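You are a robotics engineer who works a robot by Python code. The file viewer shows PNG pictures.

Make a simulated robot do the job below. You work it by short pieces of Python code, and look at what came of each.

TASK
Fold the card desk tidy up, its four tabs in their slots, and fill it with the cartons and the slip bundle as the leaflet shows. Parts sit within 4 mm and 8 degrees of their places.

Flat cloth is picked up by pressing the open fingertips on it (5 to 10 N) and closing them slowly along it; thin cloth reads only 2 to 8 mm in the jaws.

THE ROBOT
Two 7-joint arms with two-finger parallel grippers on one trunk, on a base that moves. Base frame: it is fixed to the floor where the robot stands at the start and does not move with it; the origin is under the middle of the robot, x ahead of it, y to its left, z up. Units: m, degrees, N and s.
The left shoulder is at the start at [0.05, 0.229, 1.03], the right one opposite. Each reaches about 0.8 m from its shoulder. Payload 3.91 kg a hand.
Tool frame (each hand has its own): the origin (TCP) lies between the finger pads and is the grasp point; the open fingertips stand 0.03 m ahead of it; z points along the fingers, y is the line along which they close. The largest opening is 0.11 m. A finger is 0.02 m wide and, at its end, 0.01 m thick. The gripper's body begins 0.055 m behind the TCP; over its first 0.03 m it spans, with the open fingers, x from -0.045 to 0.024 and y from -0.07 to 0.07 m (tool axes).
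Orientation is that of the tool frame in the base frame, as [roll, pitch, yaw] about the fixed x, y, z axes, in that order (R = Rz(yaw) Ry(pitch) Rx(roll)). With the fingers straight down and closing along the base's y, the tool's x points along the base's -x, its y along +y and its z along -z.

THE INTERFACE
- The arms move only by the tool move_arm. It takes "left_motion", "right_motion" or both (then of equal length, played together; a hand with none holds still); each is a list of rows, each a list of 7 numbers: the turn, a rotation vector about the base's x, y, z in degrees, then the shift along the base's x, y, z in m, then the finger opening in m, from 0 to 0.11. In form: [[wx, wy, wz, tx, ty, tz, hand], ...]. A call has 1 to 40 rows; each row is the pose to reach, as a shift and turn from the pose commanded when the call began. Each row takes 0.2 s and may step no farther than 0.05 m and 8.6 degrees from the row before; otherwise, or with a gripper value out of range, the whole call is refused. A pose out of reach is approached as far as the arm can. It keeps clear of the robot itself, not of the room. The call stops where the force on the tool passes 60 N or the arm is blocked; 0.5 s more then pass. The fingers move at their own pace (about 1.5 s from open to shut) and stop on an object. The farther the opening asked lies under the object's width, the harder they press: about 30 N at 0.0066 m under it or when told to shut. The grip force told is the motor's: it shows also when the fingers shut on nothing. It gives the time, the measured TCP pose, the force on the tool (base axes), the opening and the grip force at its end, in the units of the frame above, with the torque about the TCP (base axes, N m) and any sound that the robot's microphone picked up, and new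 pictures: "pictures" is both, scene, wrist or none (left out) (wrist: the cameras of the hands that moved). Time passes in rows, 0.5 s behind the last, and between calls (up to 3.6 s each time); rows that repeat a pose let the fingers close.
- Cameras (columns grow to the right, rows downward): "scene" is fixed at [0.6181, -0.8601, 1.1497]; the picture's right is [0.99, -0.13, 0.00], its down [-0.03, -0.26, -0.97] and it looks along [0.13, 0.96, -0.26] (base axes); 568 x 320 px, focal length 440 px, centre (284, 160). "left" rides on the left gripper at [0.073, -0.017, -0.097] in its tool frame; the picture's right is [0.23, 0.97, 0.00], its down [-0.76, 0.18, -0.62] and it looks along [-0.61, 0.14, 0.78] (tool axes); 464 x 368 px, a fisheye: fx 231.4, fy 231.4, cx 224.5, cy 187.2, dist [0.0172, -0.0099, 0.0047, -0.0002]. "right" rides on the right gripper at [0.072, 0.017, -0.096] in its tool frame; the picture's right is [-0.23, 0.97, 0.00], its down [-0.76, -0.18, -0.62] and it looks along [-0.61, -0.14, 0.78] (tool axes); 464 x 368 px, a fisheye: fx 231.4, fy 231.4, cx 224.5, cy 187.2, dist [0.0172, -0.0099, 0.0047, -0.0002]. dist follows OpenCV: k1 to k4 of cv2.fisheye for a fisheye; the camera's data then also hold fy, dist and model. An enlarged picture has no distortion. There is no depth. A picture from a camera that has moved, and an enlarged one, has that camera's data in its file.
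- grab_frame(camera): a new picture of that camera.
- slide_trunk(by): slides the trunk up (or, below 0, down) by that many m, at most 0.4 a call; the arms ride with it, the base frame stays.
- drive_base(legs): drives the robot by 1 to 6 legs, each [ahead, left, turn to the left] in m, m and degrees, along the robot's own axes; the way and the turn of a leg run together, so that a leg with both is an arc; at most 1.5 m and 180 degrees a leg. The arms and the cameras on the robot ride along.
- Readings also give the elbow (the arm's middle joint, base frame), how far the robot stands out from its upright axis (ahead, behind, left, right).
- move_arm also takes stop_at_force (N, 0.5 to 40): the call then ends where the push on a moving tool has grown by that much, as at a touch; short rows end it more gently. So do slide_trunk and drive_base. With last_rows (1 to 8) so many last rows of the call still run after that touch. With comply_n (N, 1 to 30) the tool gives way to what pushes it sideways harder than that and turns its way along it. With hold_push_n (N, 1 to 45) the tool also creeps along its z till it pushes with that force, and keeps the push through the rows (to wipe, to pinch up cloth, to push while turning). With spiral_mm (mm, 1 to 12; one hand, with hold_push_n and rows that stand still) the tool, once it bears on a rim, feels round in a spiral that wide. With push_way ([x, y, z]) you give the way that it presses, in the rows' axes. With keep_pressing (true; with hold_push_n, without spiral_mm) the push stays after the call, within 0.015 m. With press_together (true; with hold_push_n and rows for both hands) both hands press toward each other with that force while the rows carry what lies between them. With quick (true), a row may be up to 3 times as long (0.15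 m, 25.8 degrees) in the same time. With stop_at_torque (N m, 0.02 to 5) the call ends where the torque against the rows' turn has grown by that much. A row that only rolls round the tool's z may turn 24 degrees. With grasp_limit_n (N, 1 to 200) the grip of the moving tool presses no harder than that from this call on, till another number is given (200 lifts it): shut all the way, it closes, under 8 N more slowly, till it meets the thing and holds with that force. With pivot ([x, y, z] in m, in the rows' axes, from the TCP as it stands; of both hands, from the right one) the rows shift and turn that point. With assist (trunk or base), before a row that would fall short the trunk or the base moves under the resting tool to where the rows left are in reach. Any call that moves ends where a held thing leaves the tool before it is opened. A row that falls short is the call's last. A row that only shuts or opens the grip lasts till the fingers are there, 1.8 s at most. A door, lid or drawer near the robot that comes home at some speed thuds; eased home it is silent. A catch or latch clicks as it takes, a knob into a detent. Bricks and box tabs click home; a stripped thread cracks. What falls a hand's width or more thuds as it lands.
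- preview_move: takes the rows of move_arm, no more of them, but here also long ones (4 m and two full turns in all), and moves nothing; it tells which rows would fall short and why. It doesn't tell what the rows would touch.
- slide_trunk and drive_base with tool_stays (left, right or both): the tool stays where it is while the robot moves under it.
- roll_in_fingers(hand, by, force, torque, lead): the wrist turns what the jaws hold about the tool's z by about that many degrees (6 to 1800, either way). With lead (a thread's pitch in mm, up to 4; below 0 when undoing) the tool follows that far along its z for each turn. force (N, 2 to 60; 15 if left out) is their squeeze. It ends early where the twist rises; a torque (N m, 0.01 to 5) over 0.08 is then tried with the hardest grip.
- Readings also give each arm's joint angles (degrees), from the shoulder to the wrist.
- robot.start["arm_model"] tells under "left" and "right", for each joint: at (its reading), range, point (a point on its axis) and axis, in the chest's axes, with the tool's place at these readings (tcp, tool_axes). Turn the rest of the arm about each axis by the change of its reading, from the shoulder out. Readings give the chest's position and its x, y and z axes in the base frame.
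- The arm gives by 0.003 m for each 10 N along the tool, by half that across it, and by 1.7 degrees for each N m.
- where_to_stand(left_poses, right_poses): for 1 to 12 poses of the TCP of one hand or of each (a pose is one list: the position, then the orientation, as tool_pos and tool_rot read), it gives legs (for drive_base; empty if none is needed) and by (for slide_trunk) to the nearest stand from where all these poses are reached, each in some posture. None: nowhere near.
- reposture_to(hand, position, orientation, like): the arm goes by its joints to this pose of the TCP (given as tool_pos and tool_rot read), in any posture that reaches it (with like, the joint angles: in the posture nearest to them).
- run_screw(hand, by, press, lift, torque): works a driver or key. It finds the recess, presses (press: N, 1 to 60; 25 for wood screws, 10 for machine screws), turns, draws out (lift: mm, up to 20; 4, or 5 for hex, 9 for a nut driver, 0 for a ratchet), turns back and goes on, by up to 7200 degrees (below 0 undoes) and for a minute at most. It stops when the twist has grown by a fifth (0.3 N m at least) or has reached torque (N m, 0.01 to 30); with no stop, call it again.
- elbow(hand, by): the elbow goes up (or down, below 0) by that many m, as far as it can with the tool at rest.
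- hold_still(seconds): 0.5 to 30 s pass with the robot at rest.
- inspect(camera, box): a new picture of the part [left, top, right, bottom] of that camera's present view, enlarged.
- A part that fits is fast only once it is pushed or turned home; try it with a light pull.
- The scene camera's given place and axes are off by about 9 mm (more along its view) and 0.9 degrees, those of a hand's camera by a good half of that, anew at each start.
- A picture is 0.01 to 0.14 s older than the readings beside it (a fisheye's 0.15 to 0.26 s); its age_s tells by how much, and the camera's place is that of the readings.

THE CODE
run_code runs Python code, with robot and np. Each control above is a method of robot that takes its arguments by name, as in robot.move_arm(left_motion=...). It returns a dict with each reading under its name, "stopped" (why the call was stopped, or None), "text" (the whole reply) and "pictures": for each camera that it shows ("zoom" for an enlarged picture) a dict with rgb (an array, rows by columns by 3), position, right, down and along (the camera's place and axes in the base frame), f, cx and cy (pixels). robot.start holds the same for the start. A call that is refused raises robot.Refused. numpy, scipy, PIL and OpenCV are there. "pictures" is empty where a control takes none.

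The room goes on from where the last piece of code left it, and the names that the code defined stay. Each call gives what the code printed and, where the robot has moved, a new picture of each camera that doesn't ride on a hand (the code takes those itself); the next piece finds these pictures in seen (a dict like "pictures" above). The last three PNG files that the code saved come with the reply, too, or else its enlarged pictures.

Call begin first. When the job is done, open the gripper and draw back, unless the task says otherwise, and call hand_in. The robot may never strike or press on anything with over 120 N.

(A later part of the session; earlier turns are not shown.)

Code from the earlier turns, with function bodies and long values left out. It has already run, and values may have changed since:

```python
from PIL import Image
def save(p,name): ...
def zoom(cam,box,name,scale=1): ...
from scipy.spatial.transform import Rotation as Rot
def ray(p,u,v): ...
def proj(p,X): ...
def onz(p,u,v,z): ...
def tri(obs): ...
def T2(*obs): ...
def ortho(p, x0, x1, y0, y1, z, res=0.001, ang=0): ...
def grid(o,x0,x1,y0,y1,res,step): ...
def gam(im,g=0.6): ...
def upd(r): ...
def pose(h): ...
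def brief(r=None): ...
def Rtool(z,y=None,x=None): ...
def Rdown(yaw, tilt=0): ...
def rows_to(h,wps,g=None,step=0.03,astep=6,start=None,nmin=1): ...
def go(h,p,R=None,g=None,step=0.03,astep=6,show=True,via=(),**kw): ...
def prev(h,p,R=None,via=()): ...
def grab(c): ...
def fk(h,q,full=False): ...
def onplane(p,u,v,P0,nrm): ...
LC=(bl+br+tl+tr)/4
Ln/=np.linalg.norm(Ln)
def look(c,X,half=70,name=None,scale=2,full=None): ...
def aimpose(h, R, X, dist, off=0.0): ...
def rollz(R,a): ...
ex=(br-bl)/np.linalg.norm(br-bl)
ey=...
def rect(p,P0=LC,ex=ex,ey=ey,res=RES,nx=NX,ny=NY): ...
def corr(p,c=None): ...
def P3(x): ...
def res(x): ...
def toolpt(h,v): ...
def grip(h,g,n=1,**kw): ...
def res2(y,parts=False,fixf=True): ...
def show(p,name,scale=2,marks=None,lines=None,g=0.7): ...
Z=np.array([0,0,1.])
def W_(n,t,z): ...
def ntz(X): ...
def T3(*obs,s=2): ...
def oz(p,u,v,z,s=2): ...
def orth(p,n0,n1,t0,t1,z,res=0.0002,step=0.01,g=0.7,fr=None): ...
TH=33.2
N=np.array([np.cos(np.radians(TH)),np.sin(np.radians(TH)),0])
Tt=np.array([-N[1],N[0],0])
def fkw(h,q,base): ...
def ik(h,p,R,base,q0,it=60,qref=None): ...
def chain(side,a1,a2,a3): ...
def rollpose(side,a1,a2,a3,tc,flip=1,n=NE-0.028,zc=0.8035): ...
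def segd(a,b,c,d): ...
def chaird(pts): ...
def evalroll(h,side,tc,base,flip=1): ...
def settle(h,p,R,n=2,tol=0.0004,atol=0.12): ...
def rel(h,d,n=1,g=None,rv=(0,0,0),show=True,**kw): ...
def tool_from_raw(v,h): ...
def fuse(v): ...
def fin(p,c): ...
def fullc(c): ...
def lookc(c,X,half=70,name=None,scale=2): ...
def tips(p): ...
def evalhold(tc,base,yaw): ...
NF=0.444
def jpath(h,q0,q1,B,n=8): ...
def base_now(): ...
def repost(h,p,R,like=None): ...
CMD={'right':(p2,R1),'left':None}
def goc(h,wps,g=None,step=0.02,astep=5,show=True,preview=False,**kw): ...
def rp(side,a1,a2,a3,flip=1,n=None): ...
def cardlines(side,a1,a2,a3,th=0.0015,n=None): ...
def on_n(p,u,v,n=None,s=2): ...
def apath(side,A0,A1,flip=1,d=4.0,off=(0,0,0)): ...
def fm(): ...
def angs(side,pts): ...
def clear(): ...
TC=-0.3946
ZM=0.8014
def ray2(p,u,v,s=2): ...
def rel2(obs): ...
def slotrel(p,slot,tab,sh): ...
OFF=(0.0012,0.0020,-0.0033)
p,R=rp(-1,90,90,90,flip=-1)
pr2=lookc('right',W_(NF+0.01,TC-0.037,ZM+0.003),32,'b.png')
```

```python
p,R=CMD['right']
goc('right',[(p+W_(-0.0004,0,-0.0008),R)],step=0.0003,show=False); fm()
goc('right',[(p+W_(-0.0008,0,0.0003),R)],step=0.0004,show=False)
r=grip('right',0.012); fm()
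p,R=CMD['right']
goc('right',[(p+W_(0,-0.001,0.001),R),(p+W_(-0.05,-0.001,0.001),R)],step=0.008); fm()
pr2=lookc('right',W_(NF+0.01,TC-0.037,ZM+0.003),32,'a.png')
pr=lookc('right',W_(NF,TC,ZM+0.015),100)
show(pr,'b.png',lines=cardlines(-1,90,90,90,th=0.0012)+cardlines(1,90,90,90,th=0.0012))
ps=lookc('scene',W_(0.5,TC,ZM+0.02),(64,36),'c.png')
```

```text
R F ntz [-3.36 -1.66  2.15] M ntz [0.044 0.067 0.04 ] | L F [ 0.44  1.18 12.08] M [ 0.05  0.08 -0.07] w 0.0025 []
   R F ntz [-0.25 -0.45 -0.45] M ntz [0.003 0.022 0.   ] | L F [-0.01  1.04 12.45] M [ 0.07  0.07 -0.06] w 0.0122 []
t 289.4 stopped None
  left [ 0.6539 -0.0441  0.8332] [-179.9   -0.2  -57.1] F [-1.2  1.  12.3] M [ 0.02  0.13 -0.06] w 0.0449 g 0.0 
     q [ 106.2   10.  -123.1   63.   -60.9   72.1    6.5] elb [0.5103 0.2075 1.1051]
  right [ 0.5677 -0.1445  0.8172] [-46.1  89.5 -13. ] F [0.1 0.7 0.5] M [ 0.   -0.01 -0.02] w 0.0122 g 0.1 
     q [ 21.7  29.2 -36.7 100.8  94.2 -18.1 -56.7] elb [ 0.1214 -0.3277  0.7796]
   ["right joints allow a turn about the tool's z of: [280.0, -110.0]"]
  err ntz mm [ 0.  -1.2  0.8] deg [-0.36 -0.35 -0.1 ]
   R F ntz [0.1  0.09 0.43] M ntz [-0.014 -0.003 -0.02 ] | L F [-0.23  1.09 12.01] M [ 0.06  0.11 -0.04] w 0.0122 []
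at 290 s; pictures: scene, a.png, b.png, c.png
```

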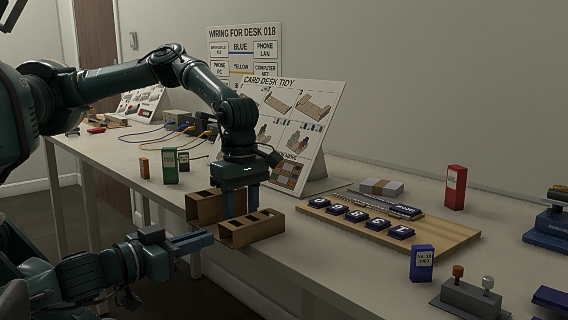

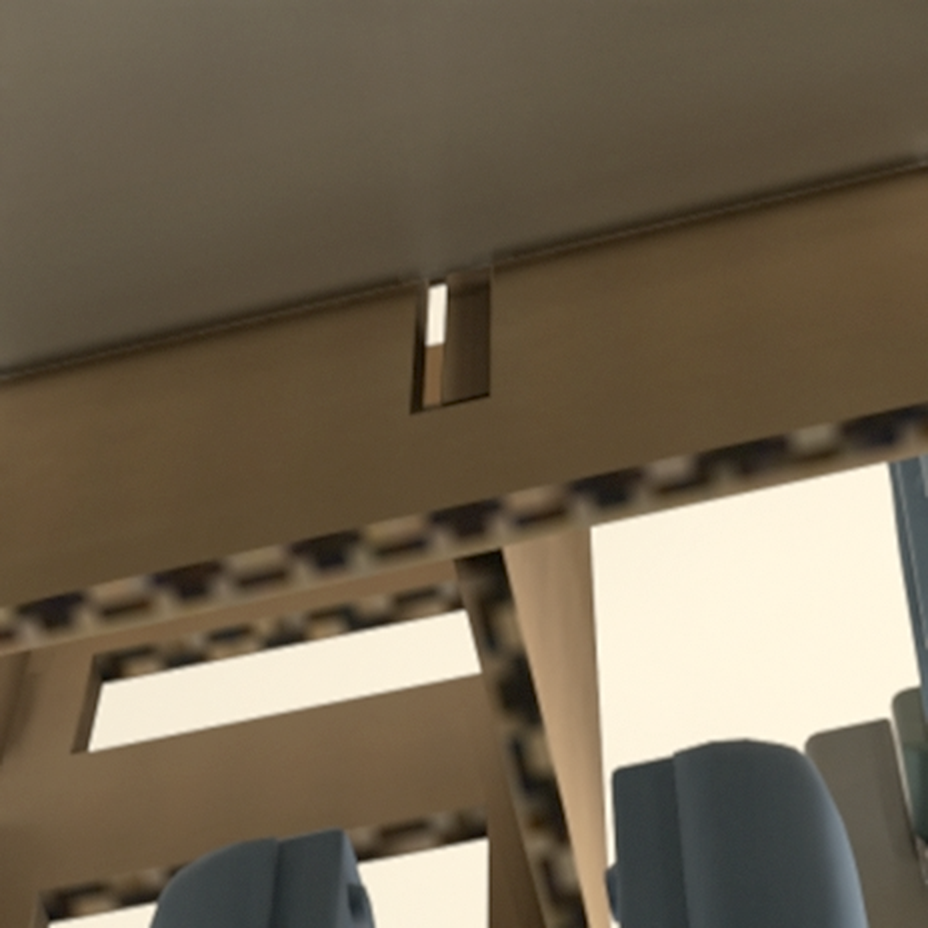

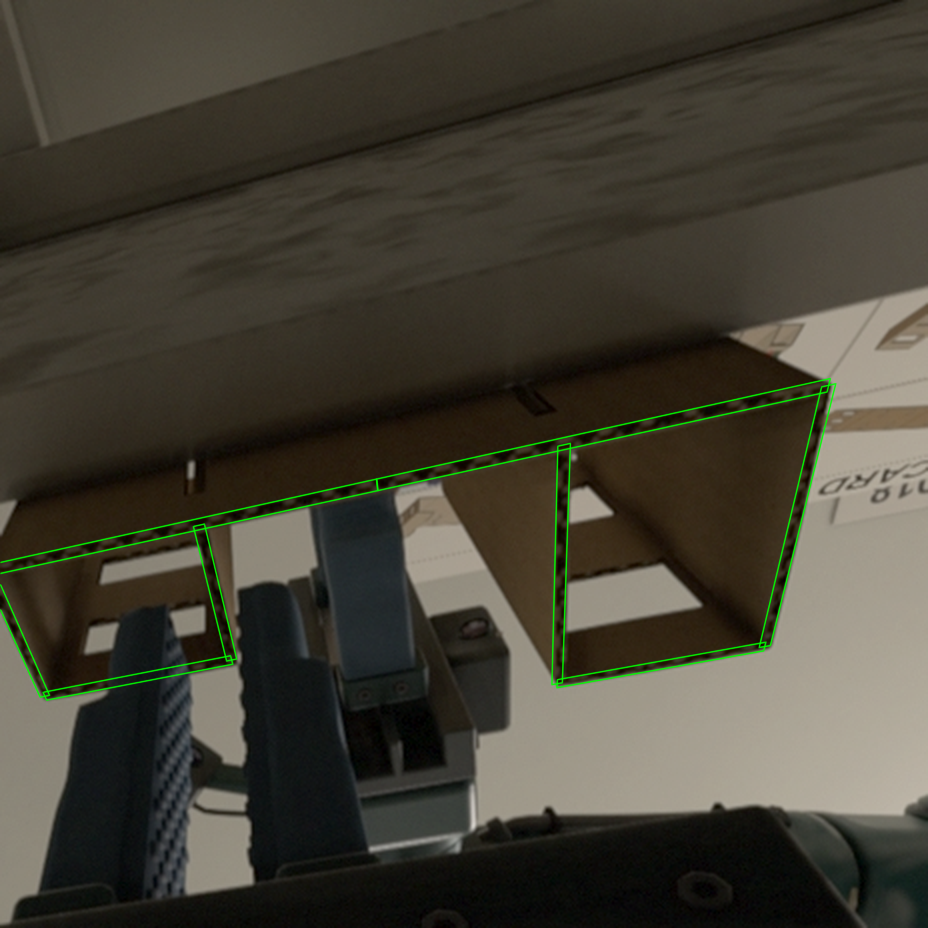

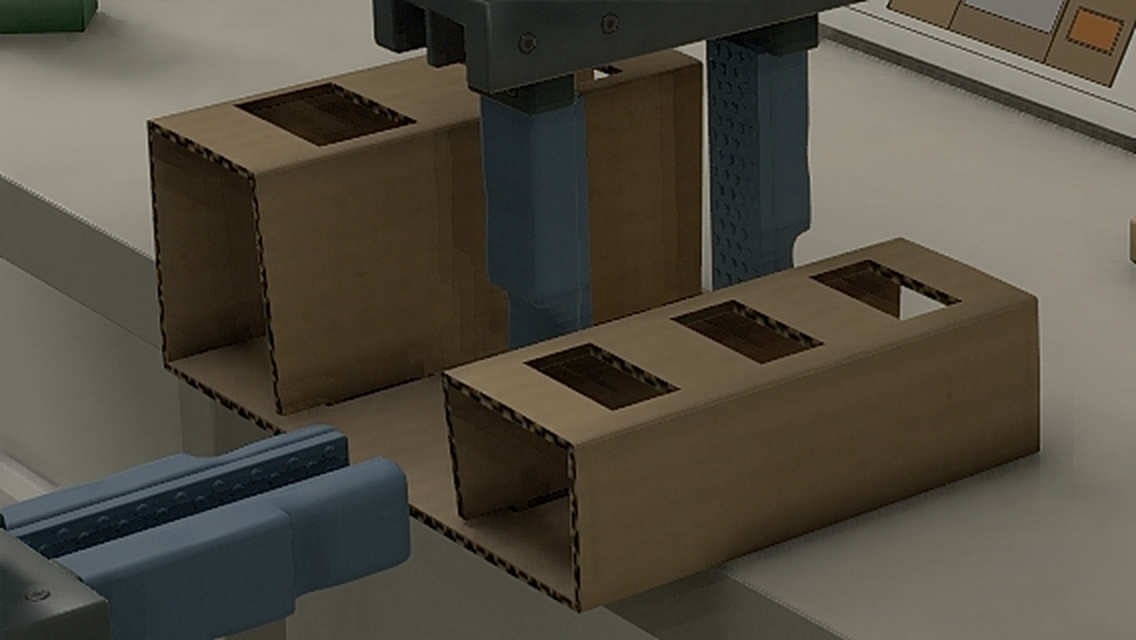

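```python
print(robot.preview_move(left_motion=[[0,0,0]+list(0.055*N)+[0.045]])['text'])
rel('left',[0,0,0],3,hold_push_n=4,show=False)
rel('left',0.028*N,6,hold_push_n=4)
pl=lookc('left',W_(0.535,TC,ZM),90,'a.png')
```

```text
every row is in reach
t 292.4 stopped None
  left [ 0.6753 -0.0281  0.8323] [-180.    0.  -57.] F [-1.2 -1.1  4.3] M [-0.02  0.07  0.01] w 0.0449 g 0.3 
     q [ 104.9   11.  -122.9   58.7  -60.8   73.7    2. ] elb [0.5135 0.2088 1.0974]
  right [ 0.5672 -0.1434  0.8173] [-43.3  89.5 -10.2] F [-0.7  0.  -0.4] M [-0.01  0.01  0.01] w 0.0122 g 0.1 
     q [ 21.7  29.2 -36.7 100.7  94.2 -18.1 -56.7] elb [ 0.1214 -0.3277  0.7796]
   ["left joints allow a turn about the tool's z of: [170.0, -180.0]"]
at 292 s; pictures: scene, a.png
```

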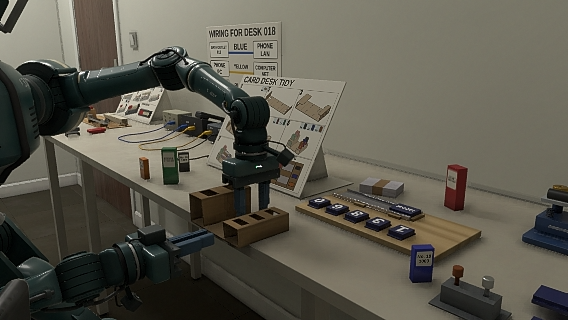

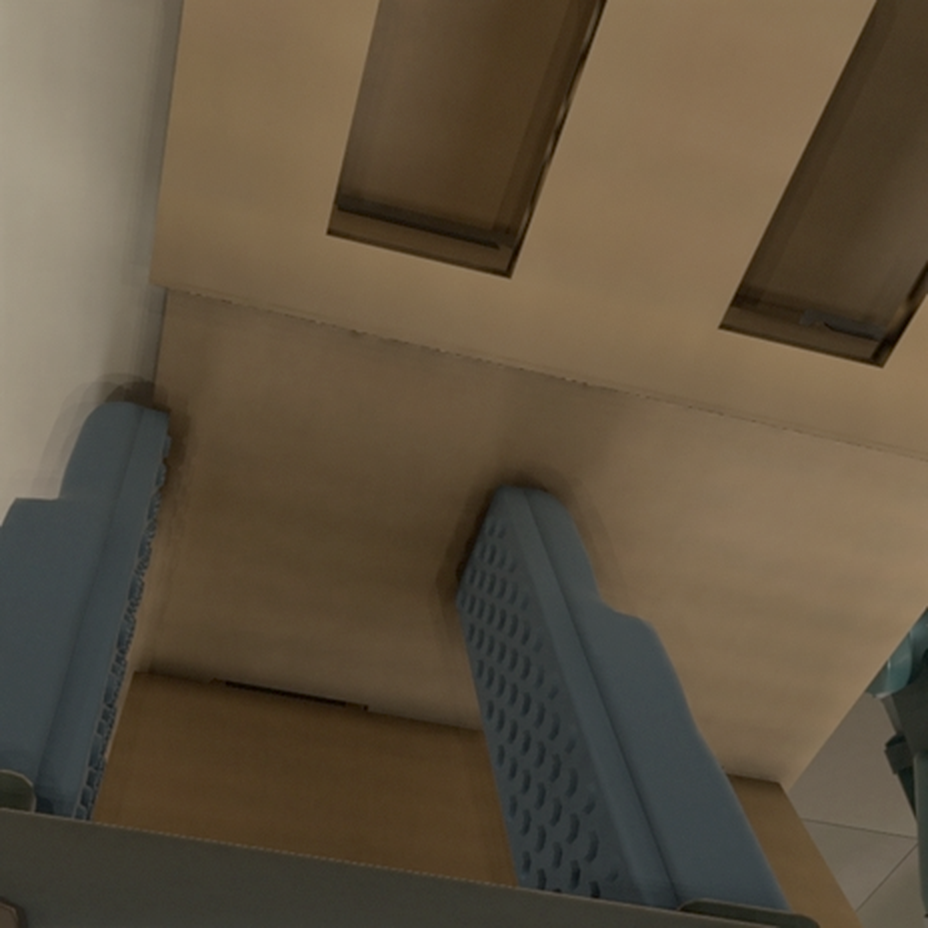

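```python
rel('left',[0,0,0.005],2,show=False)
rel('left',np.array([0,0,0.10])-0.03*N,6,show=False)
rel('left',[0,0,0.0],1,g=0.11,show=False)
rel('left',0.0*Tt,1,show=False); upd(robot.hold_still(seconds=0.5)); brief()
pl=lookc('left',W_(0.515,TC,ZM+0.02),80,'a.png')
Image.fromarray(np.hstack([orth(pl,0.43,0.60,-0.50,-0.37,ZM+0.034+0.0013),orth(pl,0.43,0.60,-0.43,-0.33,ZM+0.0013)])).save('b.png')
```

```text
t 296.7 stopped None
  left [ 0.6495 -0.043   0.9381] [-179.9    0.   -57. ] F [0.  0.2 0. ] M [ 0.02  0.01 -0.03] w 0.11 g 0.1 
     q [ 114.6   10.  -118.    60.   -57.4   83.8    5. ] elb [0.4962 0.2132 1.1473]
  right [ 0.5675 -0.1434  0.8169] [-44.1  89.6 -11.1] F [-0.5 -0.3  0.1] M [ 0.02 -0.02 -0.01] w 0.0122 g 0.0 
     q [ 21.7  29.2 -36.7 100.7  94.2 -18.1 -56.7] elb [ 0.1214 -0.3277  0.7796]
at 297 s; pictures: scene, a.png, b.png
```

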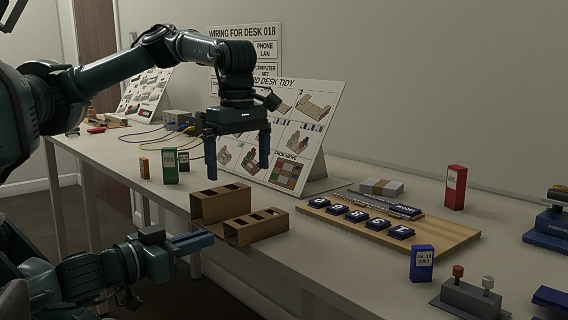

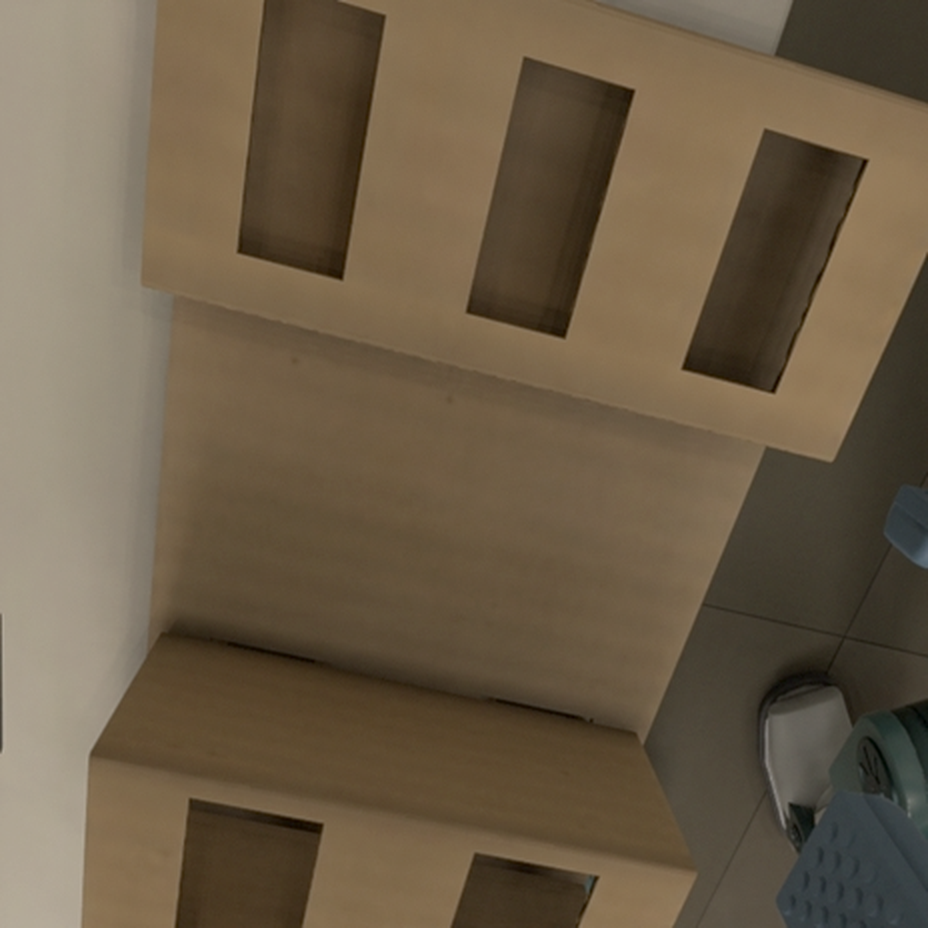

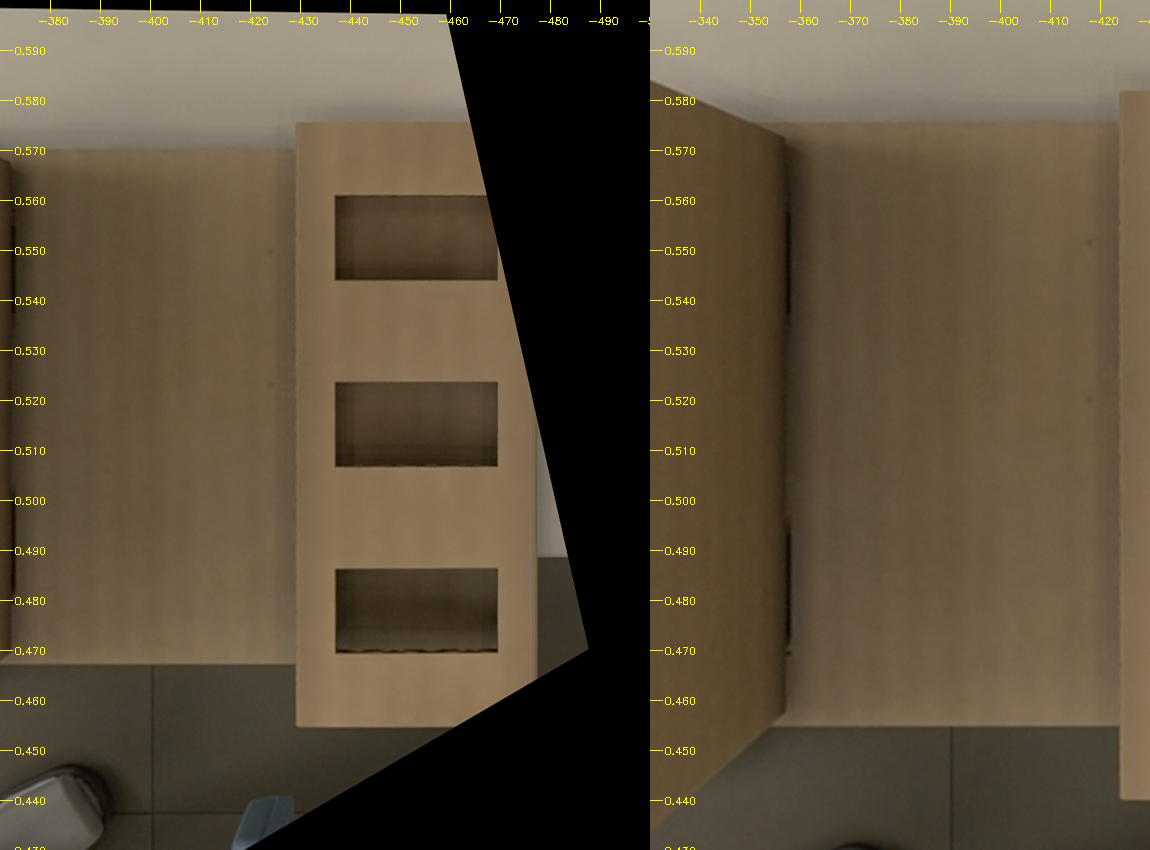

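```python
Rw=Rtool(N,x=-Z)
pg=W_(0.457,-0.4303,0.8182)
goc('right',[(pg-0.05*N,Rw)],g=0.016,step=0.01,show=False); fm()
pr=lookc('right',W_(0.455,-0.43,0.818),45)
show(pr,'a.png',marks=tips(pr))
print(goc('right',[(pg,Rw),(pg+0.052*N,Rw),(pg+0.052*N-0.072*Tt,Rw)],preview=True))
goc('right',[(pg,Rw)],step=0.006); fm()
ps=lookc('scene',W_(0.5,TC,ZM+0.02),(64,36),'c.png')
```

```text
R F ntz [ 0.06 -0.2  -0.45] M ntz [ 0.003  0.022 -0.01 ] | L F [0.12 0.1  0.26] M [ 0.01 -0.04 -0.02] w 0.0159 []
every row is in reach
t 301.0 stopped None
  left [ 0.6495 -0.043   0.9382] [-179.9    0.   -57. ] F [0.1 1.1 0.2] M [ 0.03 -0.01  0.01] w 0.11 g 0.0 
     q [ 114.6   10.  -118.    60.   -57.4   83.8    5. ] elb [0.4962 0.2132 1.1473]
  right [ 0.6178 -0.1115  0.817 ] [-42.1  89.6  -9. ] F [-0.9  0.  -0.3] M [ 0.    0.01 -0.03] w 0.0159 g 0.0 
     q [ 29.   20.6 -40.8  91.1  89.1 -17.3 -54. ] elb [ 0.1778 -0.3008  0.7817]
   ["right joints allow a turn about the tool's z of: [230.0, -110.0]"]
  err ntz mm [-1.1 -1.3 -1.2] deg [-0.27 -0.3  -0.1 ]
   R F ntz [0.13 0.31 0.01] M ntz [0.014 0.003 0.04 ] | L F [-0.1  -0.16  0.09] M [-0.02 -0.03 -0.02] w 0.0159 []
at 302 s; pictures: scene, a.png, c.png
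```

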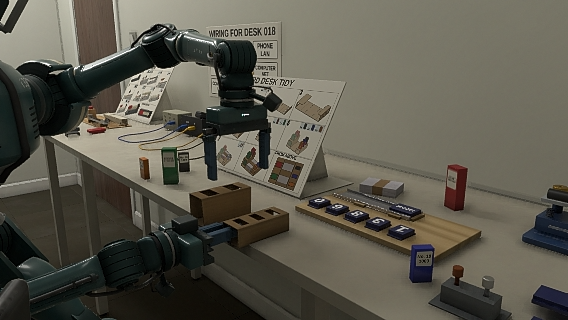

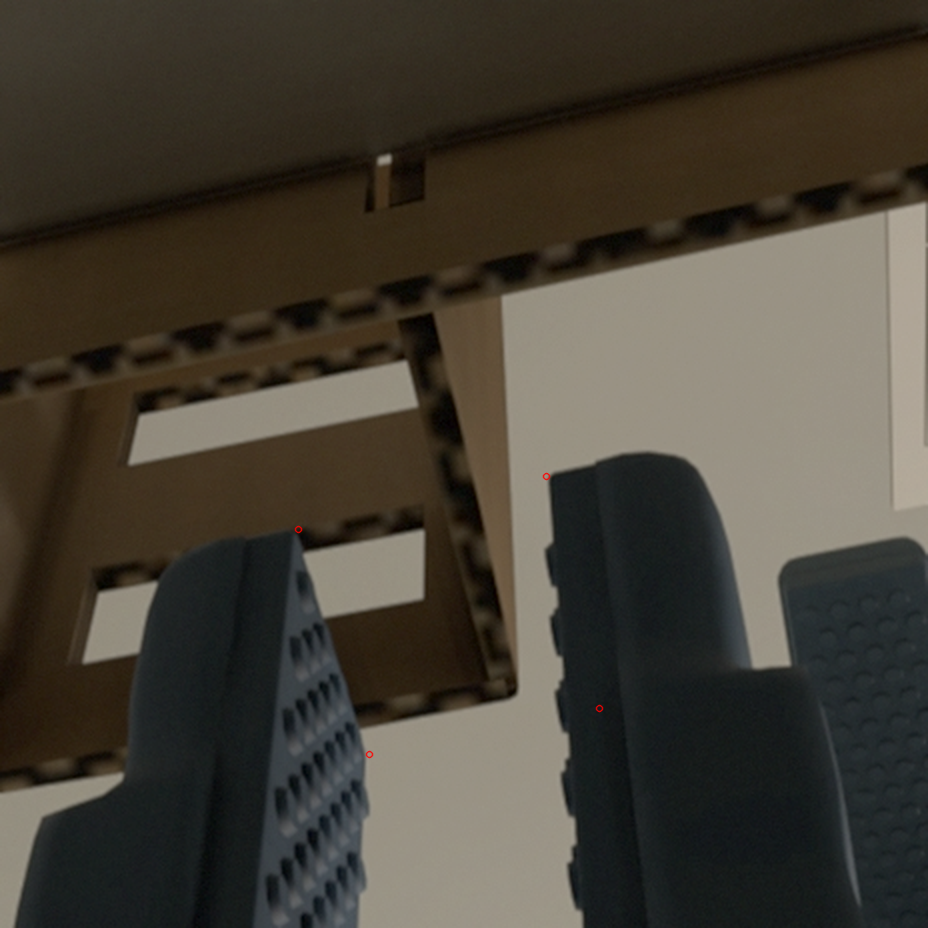

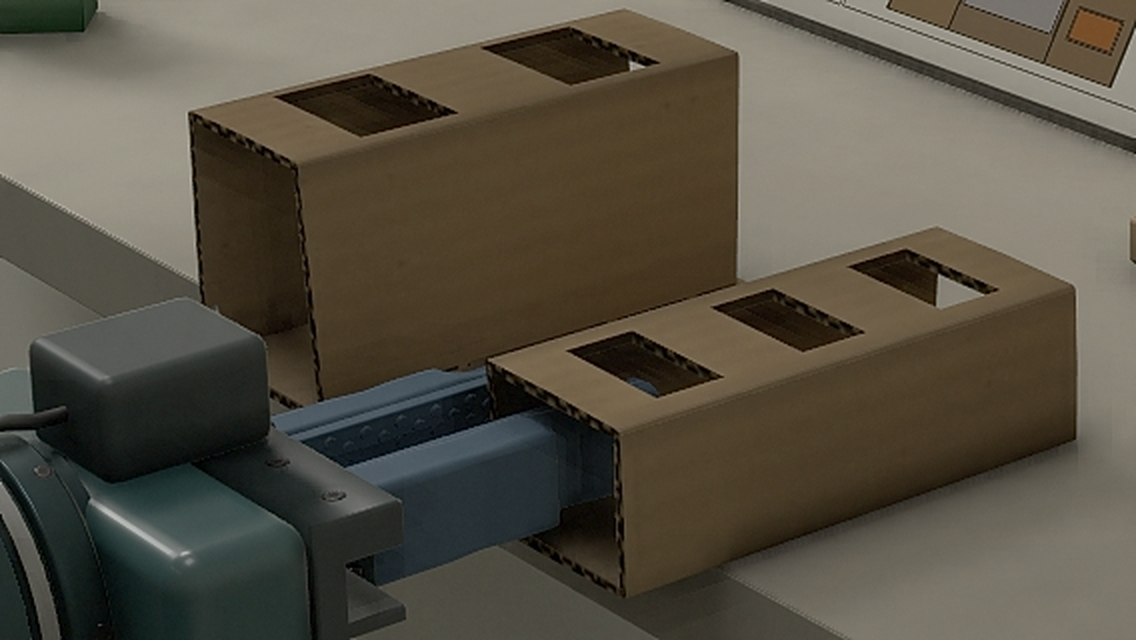

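```python
grip('right',0.0); fm()
up=np.array([0,0,0.0015])
goc('right',[(pg+up,Rw),(pg+up+0.026*N,Rw)],step=0.004,show=False); fm()
goc('right',[(pg+up+0.052*N,Rw),(pg+up+0.052*N-0.072*Tt,Rw)],step=0.005); fm(); clear()
goc('right',[(pg+0.052*N-0.072*Tt,Rw)],step=0.0005,show=False); fm()
grip('right',0.014); fm()
goc('right',[(pg-0.03*N-0.072*Tt+[0,0,0.0005],Rw)],step=0.008); fm()
ps=lookc('scene',W_(0.56,-0.466,ZM+0.02),(64,36),'c.png')
```

```text
R F ntz [ 0.1   0.06 -0.09] M ntz [0.019 0.011 0.02 ] | L F [ 0.24 -0.01  0.44] M [-0.01 -0.02  0.01] w 0.0023 []
   R F ntz [-0.14 -0.04 -0.13] M ntz [ 0.008  0.031 -0.01 ] | L F [-0.11 -0.08 -0.21] M [0.04 0.01 0.03] w 0.0023 []
t 310.1 stopped None
  left [ 0.6495 -0.043   0.9381] [-179.9    0.   -57. ] F [-0.8  0.4 -0.4] M [ 0.   -0.02  0.04] w 0.11 g 0.1 
     q [ 114.6   10.  -118.    60.   -57.4   83.8    5. ] elb [0.4962 0.2132 1.1473]
  right [ 0.7025 -0.1433  0.8187] [-41.5  89.6  -8.5] F [-0.1  0.2 -0.2] M [-0.02  0.02  0.01] w 0.0023 g 30.0 
     q [ 38.9   8.3 -30.8  65.7 103.1 -29.8 -76.6] elb [ 0.2424 -0.259   0.7999]
   ["right joints allow a turn about the tool's z of: [280.0, -90.0]"]
  err ntz mm [ 0.4 -2.3 -1. ] deg [-0.27 -0.3  -0.2 ]
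   R F ntz [ 0.    0.06 -0.07] M ntz [-0.036  0.036  0.   ] | L F [ 0.19 -0.11 -0.17] M [0.   0.   0.03] w 0.0023 []
  chair clearance 0.143 elbow [ 0.24 -0.26  0.8 ] wrist [ 0.54 -0.25  0.82]
   R F ntz [ 0.24  0.13 -0.03] M ntz [-0.016 -0.025  0.03 ] | L F [-0.15 -0.19 -0.28] M [-0.02 -0.03  0.01] w 0.0023 []
   R F ntz [0.31 0.61 0.27] M ntz [-0.019 -0.011  0.   ] | L F [ 0.2  -0.37 -0.15] M [-0.02  0.01  0.01] w 0.0141 []
t 315.8 stopped None
  left [ 0.6495 -0.043   0.9382] [-179.9    0.   -57. ] F [ 0.3 -0.9  0.2] M [-0.04 -0.02 -0.03] w 0.11 g 0.0 
     q [ 114.6   10.1 -118.    60.   -57.4   83.7    5. ] elb [0.4976 0.2125 1.1487]
  right [ 0.6325 -0.1876  0.8187] [-43.1  89.5 -10.1] F [ 0.3 -0.1 -0.1] M [-0.01  0.   -0.01] w 0.0141 g 0.1 
     q [ 29.7  21.  -29.8  82.7 104.5 -29.5 -70.8] elb [ 0.1744 -0.3062  0.7857]
   ["right joints allow a turn about the tool's z of: [280.0, -100.0]"]
  err ntz mm [-0.5 -1.   0. ] deg [-0.34 -0.36 -0.2 ]
   R F ntz [ 0.37  0.21 -0.03] M ntz [-0.017  0.011  0.   ] | L F [0.14 0.31 0.37] M [ 0.02 -0.    0.01] w 0.0141 []
at 316 s; pictures: scene, c.png
```

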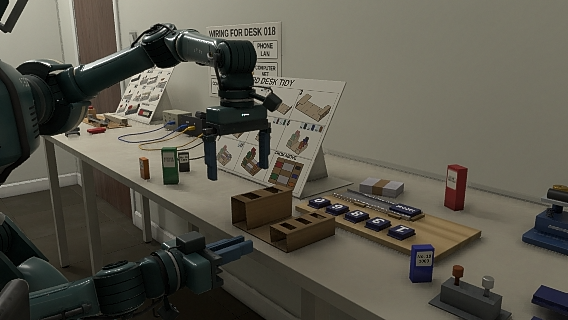

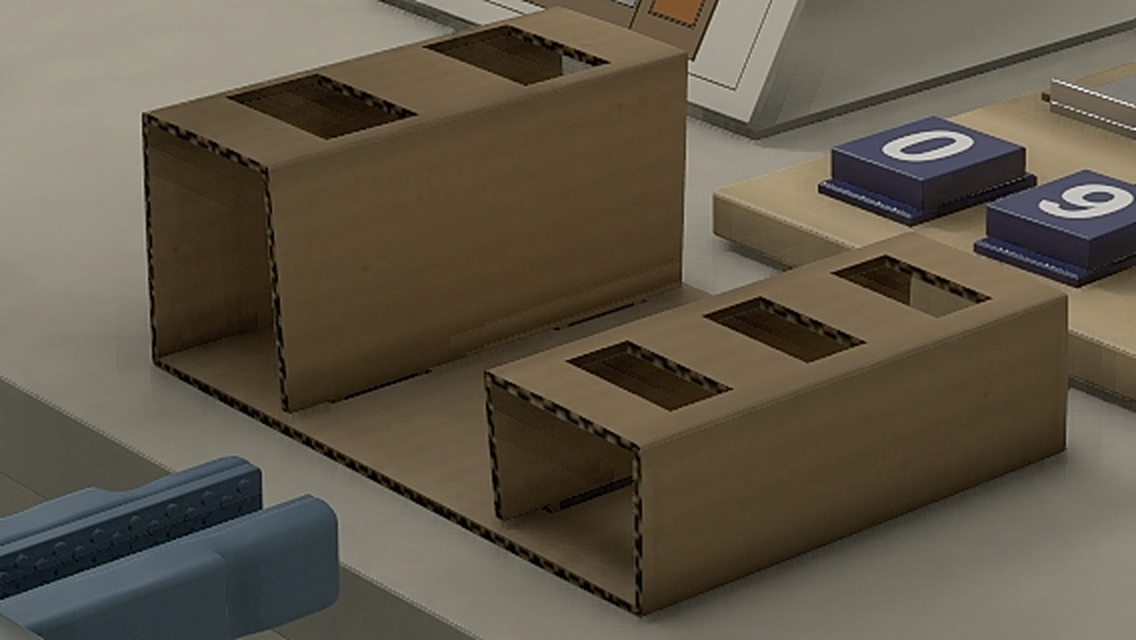

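```python
go('left',W_(0.52,-0.17,1.03),Rdown(100),via=[(W_(0.52,-0.36,1.0),Rdown(TH+90))])
upd(robot.hold_still(seconds=0.5))
SC=fullc('scene')
for nm,uv in(('orange',(145,179)),('green',(171,184)),('black',(184,171)),('red',(454,209)),('blue',(421,281)),('bundle',(382,195))):
    print(nm,ntz(onz(SC,*uv,0.80)))
s1=lookc('scene',onz(SC,165,166,0.80),(44,25),'a.png')
l1=lookc('left',onz(SC,168,176,0.80)+[0,0,0.03],60,'b.png')
```

```text
t 318.9 stopped None
  left [0.5289 0.1419 1.0292] [-179.9   -0.1  -79.9] F [-0.1 -0.5  0.5] M [ 0.01 -0.02 -0.02] w 0.11 g 0.1 
     q [ 138.1   47.8 -114.1  108.6  -56.8   93.3   -4.9] elb [0.4345 0.4253 1.1891]
  right [ 0.6327 -0.1875  0.8186] [-40.6  89.7  -7.5] F [-0.5  0.1  0.5] M [-0.01  0.02  0.02] w 0.0141 g 0.1 
     q [ 29.6  20.9 -29.8  82.5 104.6 -29.6 -71. ] elb [ 0.1744 -0.3062  0.7857]
   ["left joints allow a turn about the tool's z of: [170.0, -190.0]"]
orange [0.5117 0.0409 0.8   ]
green [ 0.5438 -0.0474  0.8   ]
black [0.6306 0.0433 0.8   ]
red [ 0.928 -0.627  0.8  ]
blue [ 0.6011 -0.7518  0.8   ]
bundle [ 0.8864 -0.4644  0.8   ]
at 319 s; pictures: scene, a.png, b.png
```

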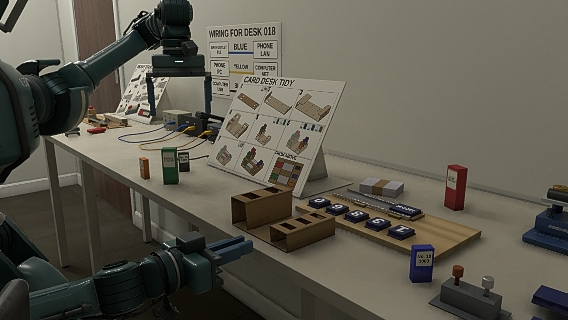

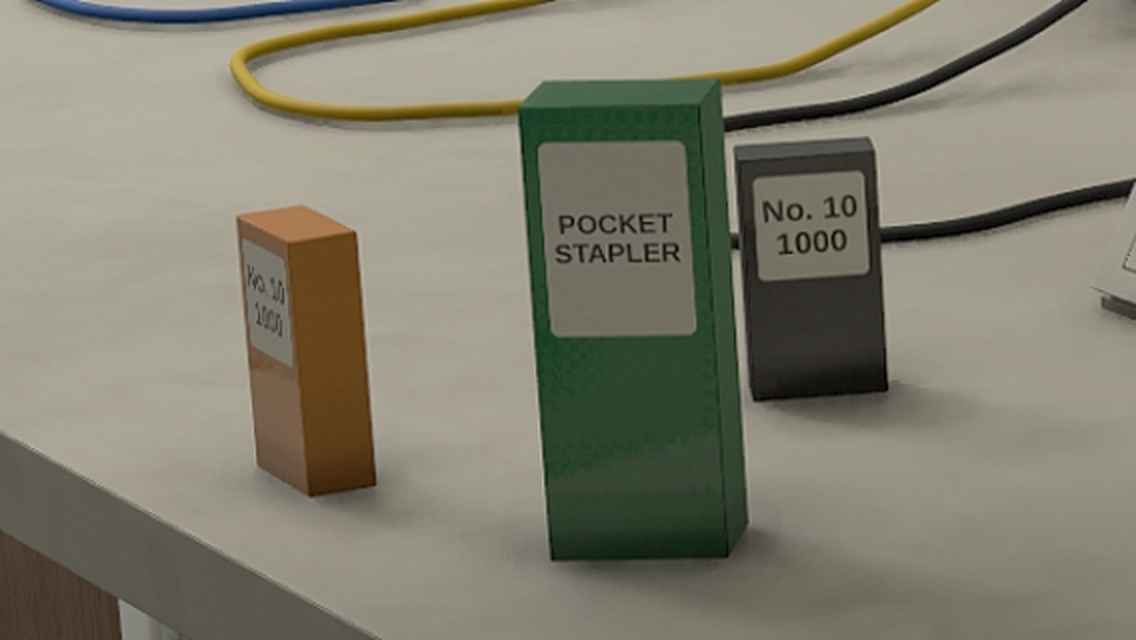

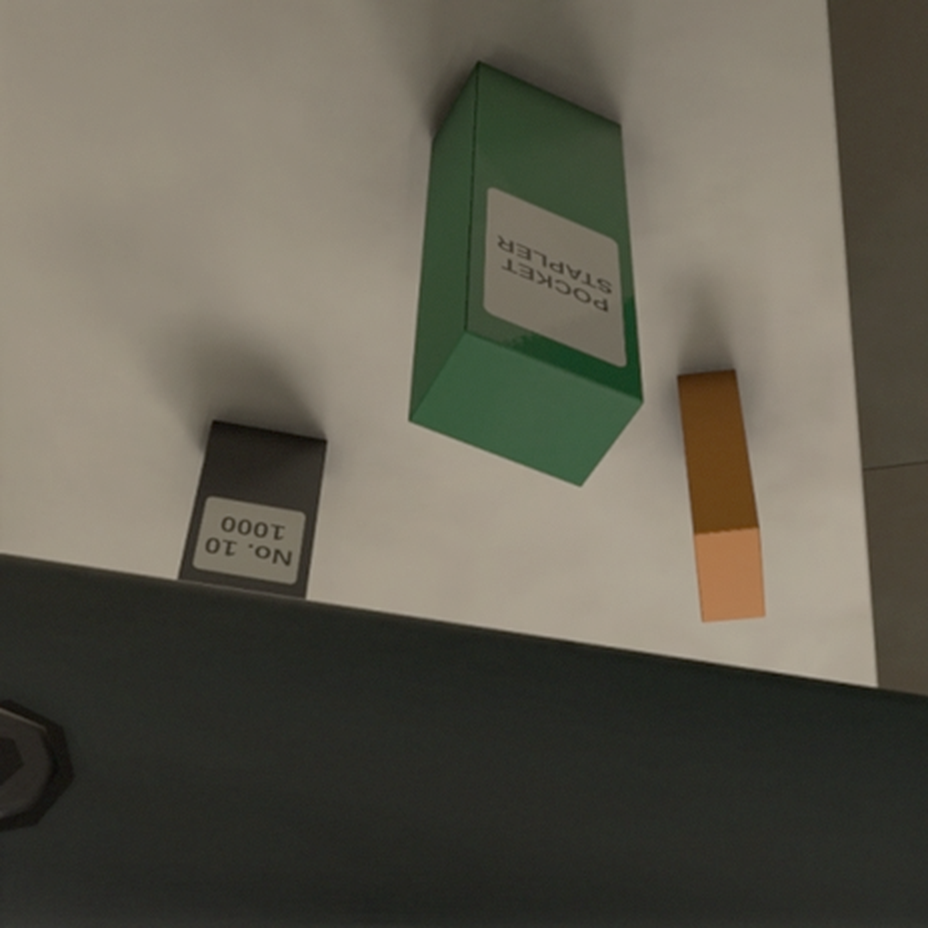

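```python
Pl=LC+0.0201*Ln
Xf=Pl+ey*0.085+ex*0.0
R=Rdown(40,30); p=aimpose('left',R,Xf+ex*0.04,0.28); print(p,ntz(p),(p+R.apply([0,0,0.03])-Pl)@Ln,prev('left',p,R))
go('left',p,R); upd(robot.hold_still(seconds=0.5))
def rectshow(X,name,half=50,size=0.13):
    v=lookc('left',X,half)
    Image.fromarray(gam(rect(v,X,ex,ey,size/1000,1000,800),0.7)).save(name)
rectshow(Xf,'a.png',55)
rectshow(Xf+ex*0.125,'b.png',55)
rectshow(Pl+ex*0.09+ey*0.0,'c.png',75,0.2)
```

```text
[0.6065 0.2103 0.9711] [ 0.6227 -0.1561  0.9711] 0.13412154181048333 every row is in reach
t 322.1 stopped None
  left [0.608  0.2096 0.9701] [ 179.7   30.1 -140.2] F [0.3 0.1 0.4] M [ 0.05  0.   -0.01] w 0.11 g 0.0 
     q [ 133.1   50.4 -121.9  115.7  -91.9   96.   -63.7] elb [0.447  0.4368 1.1647]
  right [ 0.6327 -0.1874  0.8188] [-43.2  89.5 -10.1] F [-0.8  0.6 -0.2] M [-0.02 -0.02  0.01] w 0.0141 g 0.0 
     q [ 29.7  20.9 -29.8  82.6 104.6 -29.6 -70.9] elb [ 0.1744 -0.3062  0.7857]
   ["left joints allow a turn about the tool's z of: [100.0, -230.0]"]
at 323 s; pictures: scene, a.png, b.png, c.png
```

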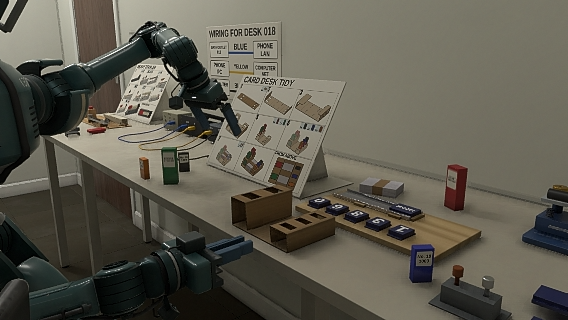

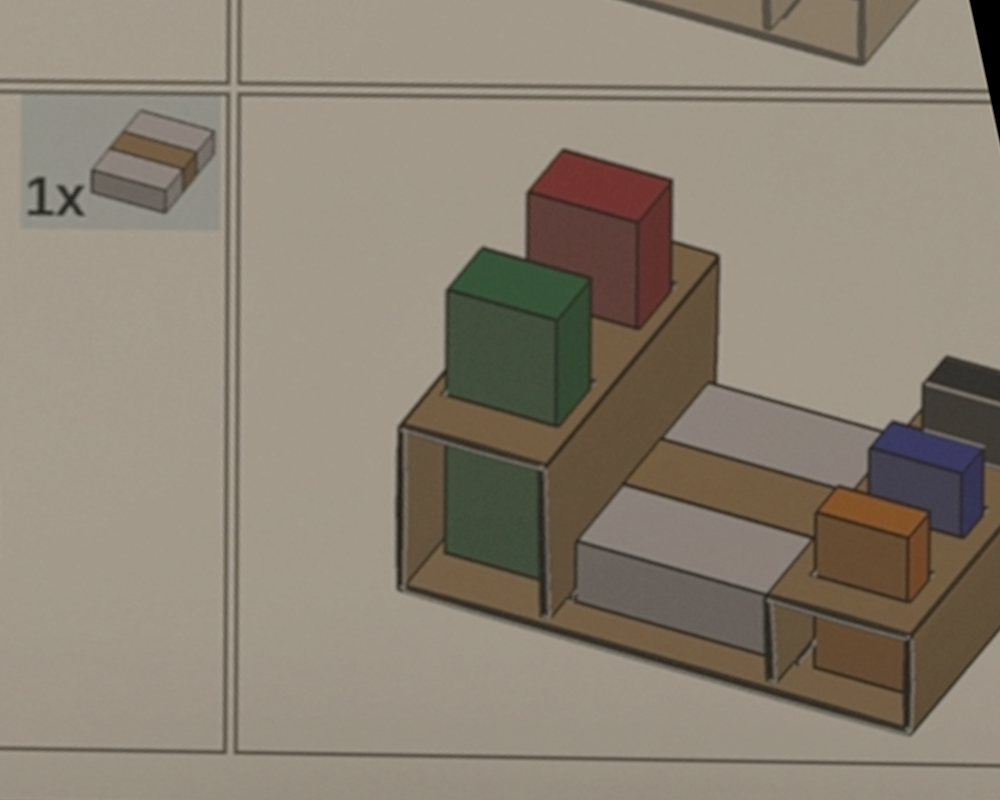

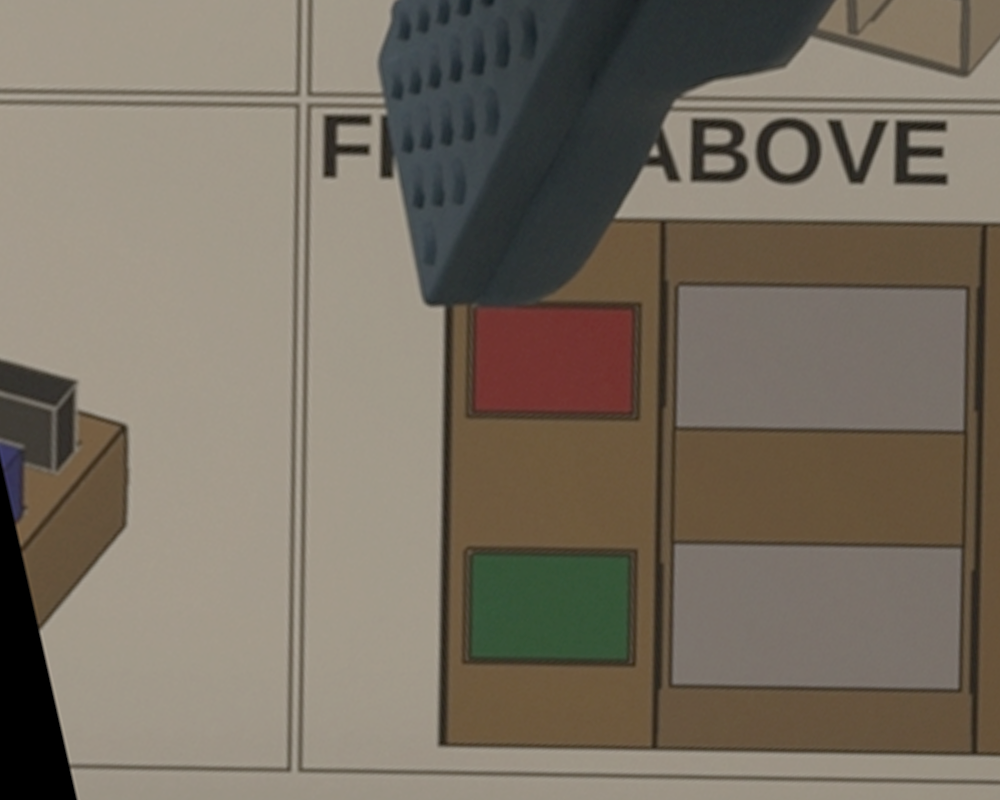

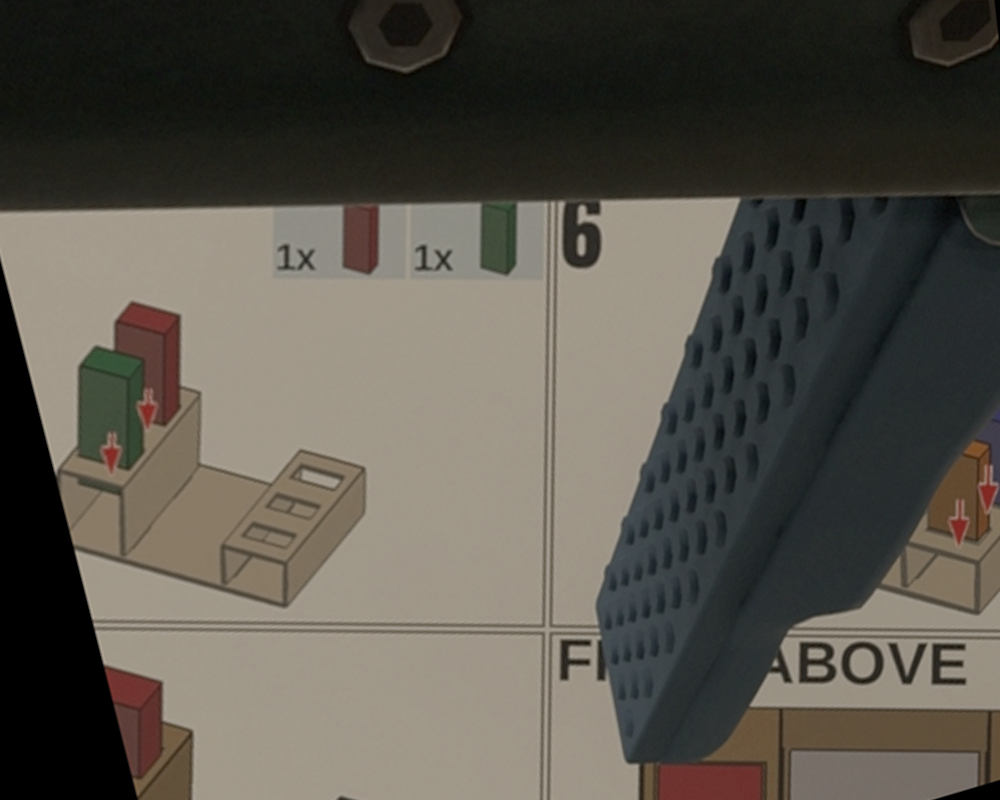

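```python
B=base_now()
def RB(x,y,z,B=None):
    B=B or base_now(); return Rot.from_euler('z',B[2],degrees=True).apply([x,y,0])+[B[0],B[1],z]
via=[(W_(0.52,0.0,1.10),Rdown(100,5))]
for pt,R in((RB(0.15,0.62,1.12),Rdown(215,15)),(RB(0.05,0.65,1.12),Rdown(225,10)),(RB(0.2,0.6,1.15),Rdown(210,5))):
    print(pt,ntz(pt),prev('left',pt,R,via=via+[(RB(0.25,0.55,1.12),Rdown(160,5))]))
```

```text
[0.4436 0.6076 1.12  ] [0.7039 0.2655 1.12  ] left hand would fall short: row 9, 10, 11, 12, 13, 14, 15, 16, 17, 18, 19, 20, 21, 22, 23, 24 (row 9: joint 1, 6 at its end (1 is at the shoulder); short by 0.014 m and 4.0 degrees; another posture of the arm reaches the last pose; with assist the robot looks for a place from which the rows are in reach)
[0.3599 0.67   1.12  ] [0.668  0.3636 1.12  ] left hand would fall short: row 9, 10, 11, 12, 13, 14, 15, 16, 17, 18, 19, 20, 21, 22, 23, 24, 25, 26 (row 9: joint 1, 6 at its end (1 is at the shoulder); short by 0.014 m and 4.0 degrees; another posture of the arm reaches the last pose; with assist the robot looks for a place from which the rows are in reach)
[0.4838 0.5717 1.15  ] [0.7179 0.2135 1.15  ] left hand would fall short: row 9, 10, 11, 12, 13, 14, 15, 16, 17, 18, 19, 20, 21, 22, 23, 24 (row 9: joint 1, 6 at its end (1 is at the shoulder); short by 0.014 m and 4.0 degrees; another posture of the arm reaches the last pose; with assist the robot looks for a place from which the rows are in reach)
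at 323 s; pictures: scene
```

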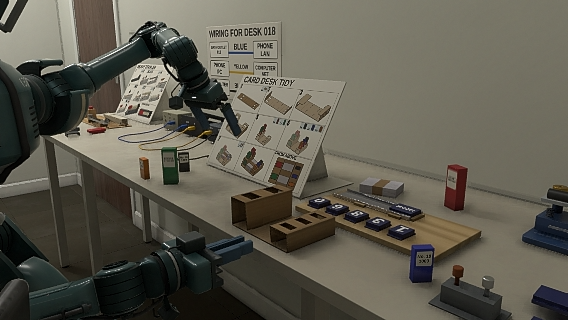

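```python
wp=[(W_(0.42,-0.48,0.93),Rdown(TH,85)),(W_(0.42,-0.45,1.0),Rdown(20,50))]
print(goc('right',wp,preview=True))
goc('right',wp,g=0.11,step=0.025,astep=5); clear()
wp=[(np.array([0.50,-0.2,1.05]),Rdown(10,10))]
print(goc('right',wp,preview=True))
```

```text
every row is in reach
t 325.5 stopped None
  left [0.6077 0.2093 0.9703] [ 179.8   30.1 -140.1] F [-0.5 -1.   0.3] M [ 0.01 -0.01  0.01] w 0.11 g 0.1 
     q [ 134.4   49.8 -123.2  115.6  -91.1   95.3  -63.6] elb [0.4439 0.4321 1.1692]
  right [ 0.5979 -0.1474  0.9992] [ 179.9   50.4 -160. ] F [ 0.6 -0.5  1. ] M [ 0.    0.   -0.04] w 0.1095 g 0.1 
     q [ 70.2  24.7 -46.2 102.4  56.5 -80.3  20.9] elb [ 0.2759 -0.361   0.9418]
   ["right joints allow a turn about the tool's z of: [190.0, -200.0]"]
  err ntz mm [-0.4 -0.7 -0.8] deg [-0.03 -0.4   0.08]
  chair clearance 0.143 elbow [ 0.28 -0.36  0.94] wrist [ 0.46 -0.2   1.12]
every row is in reach
at 325 s; pictures: scene
```

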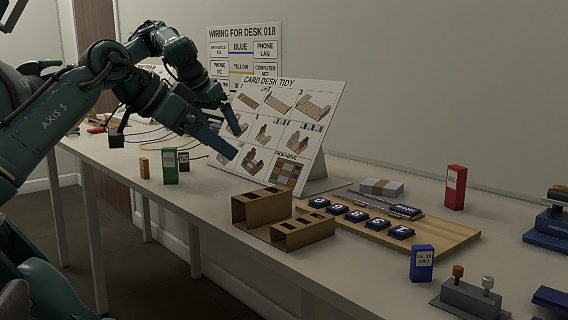

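```python
w1=[(np.array([0.50,-0.2,1.05]),Rdown(10,10))]
for pt,R in((np.array([0.2,-0.58,1.07]),Rdown(115,0)),(np.array([0.15,-0.55,1.05]),Rdown(110,10)),(np.array([0.3,-0.5,1.06]),Rdown(125,5))):
    print(goc('right',w1+[(np.array([0.40,-0.42,1.07]),Rdown(50,0)),(pt,R)],preview=True,step=0.04,astep=8))
```

```text
right hand would fall short: row 21, 22 (row 21: joint 1, 3, 6 at its end (1 is at the shoulder); short by 0.02 m and 5.0 degrees; another posture of the arm reaches the last pose; with assist the robot looks for a place from which the rows are in reach)
right hand would fall short: row 18, 19, 20, 21 (row 18: joint 1, 3, 6 at its end (1 is at the shoulder); short by 0.009 m and 2.0 degrees; another posture of the arm reaches the last pose; with assist the robot looks for a place from which the rows are in reach)
every row is in reach
at 325 s; pictures: scene
```

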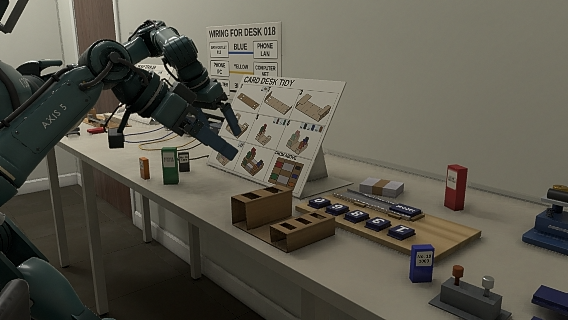

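```python
goc('right',w1+[(np.array([0.40,-0.36,1.07]),Rdown(50,0))],step=0.03,astep=6); clear(); upd(robot.hold_still(seconds=0.5))
goc('right',[(np.array([0.3,-0.48,1.065]),Rdown(125,5))],step=0.03,astep=7); clear(); upd(robot.hold_still(seconds=0.5))
b1=fullc('right'); show(b1,'a.png',g=0.5)
```

```text
t 328.7 stopped None
  left [0.6078 0.2093 0.9703] [ 180.    30.1 -139.9] F [0.  0.8 0. ] M [ 0.02 -0.02  0.  ] w 0.11 g 0.1 
     q [ 134.3   49.9 -122.9  115.6  -91.1   95.5  -63.7] elb [0.4449 0.4348 1.1672]
  right [ 0.4011 -0.3603  1.071 ] [ 179.9    0.  -129.6] F [0.5 0.4 0.5] M [0.02 0.   0.  ] w 0.1095 g 0.1 
     q [ 128.3   53.1 -100.7   89.7  113.3 -110.1  -31.7] elb [ 0.128  -0.4294  1.1497]
   ["right joints allow a turn about the tool's z of: [210.0, -140.0]"]
  err ntz mm [ 0.8 -0.9  1. ] deg [0.1  0.03 0.4 ]
  chair clearance 0.252 elbow [ 0.13 -0.43  1.15] wrist [ 0.4  -0.36  1.26]
t 331.8 stopped None
  left [0.6078 0.2094 0.9702] [ 179.8   30.2 -140. ] F [0.  0.  0.5] M [-0.05 -0.04  0.01] w 0.11 g 0.0 
     q [ 134.3   49.9 -122.9  115.5  -91.1   95.5  -63.8] elb [0.442  0.4339 1.1675]
  right [ 0.2994 -0.4809  1.0655] [-179.9    5.   -54.7] F [-0.8 -0.3  0.2] M [ 0.01 -0.01  0.03] w 0.1095 g 0.1 
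     q [ 149.5   67.5 -126.1   84.7  112.7 -115.1 -129.8] elb [ 0.0386 -0.4466  1.135 ]
   ["right joints allow a turn about the tool's z of: [300.0, -40.0]"]
  err ntz mm [-1.  -0.4  0.5] deg [ 0.   -0.1   0.29]
  chair clearance 0.272 elbow [ 0.04 -0.45  1.14] wrist [ 0.31 -0.49  1.25]
at 332 s; pictures: scene, a.png
```

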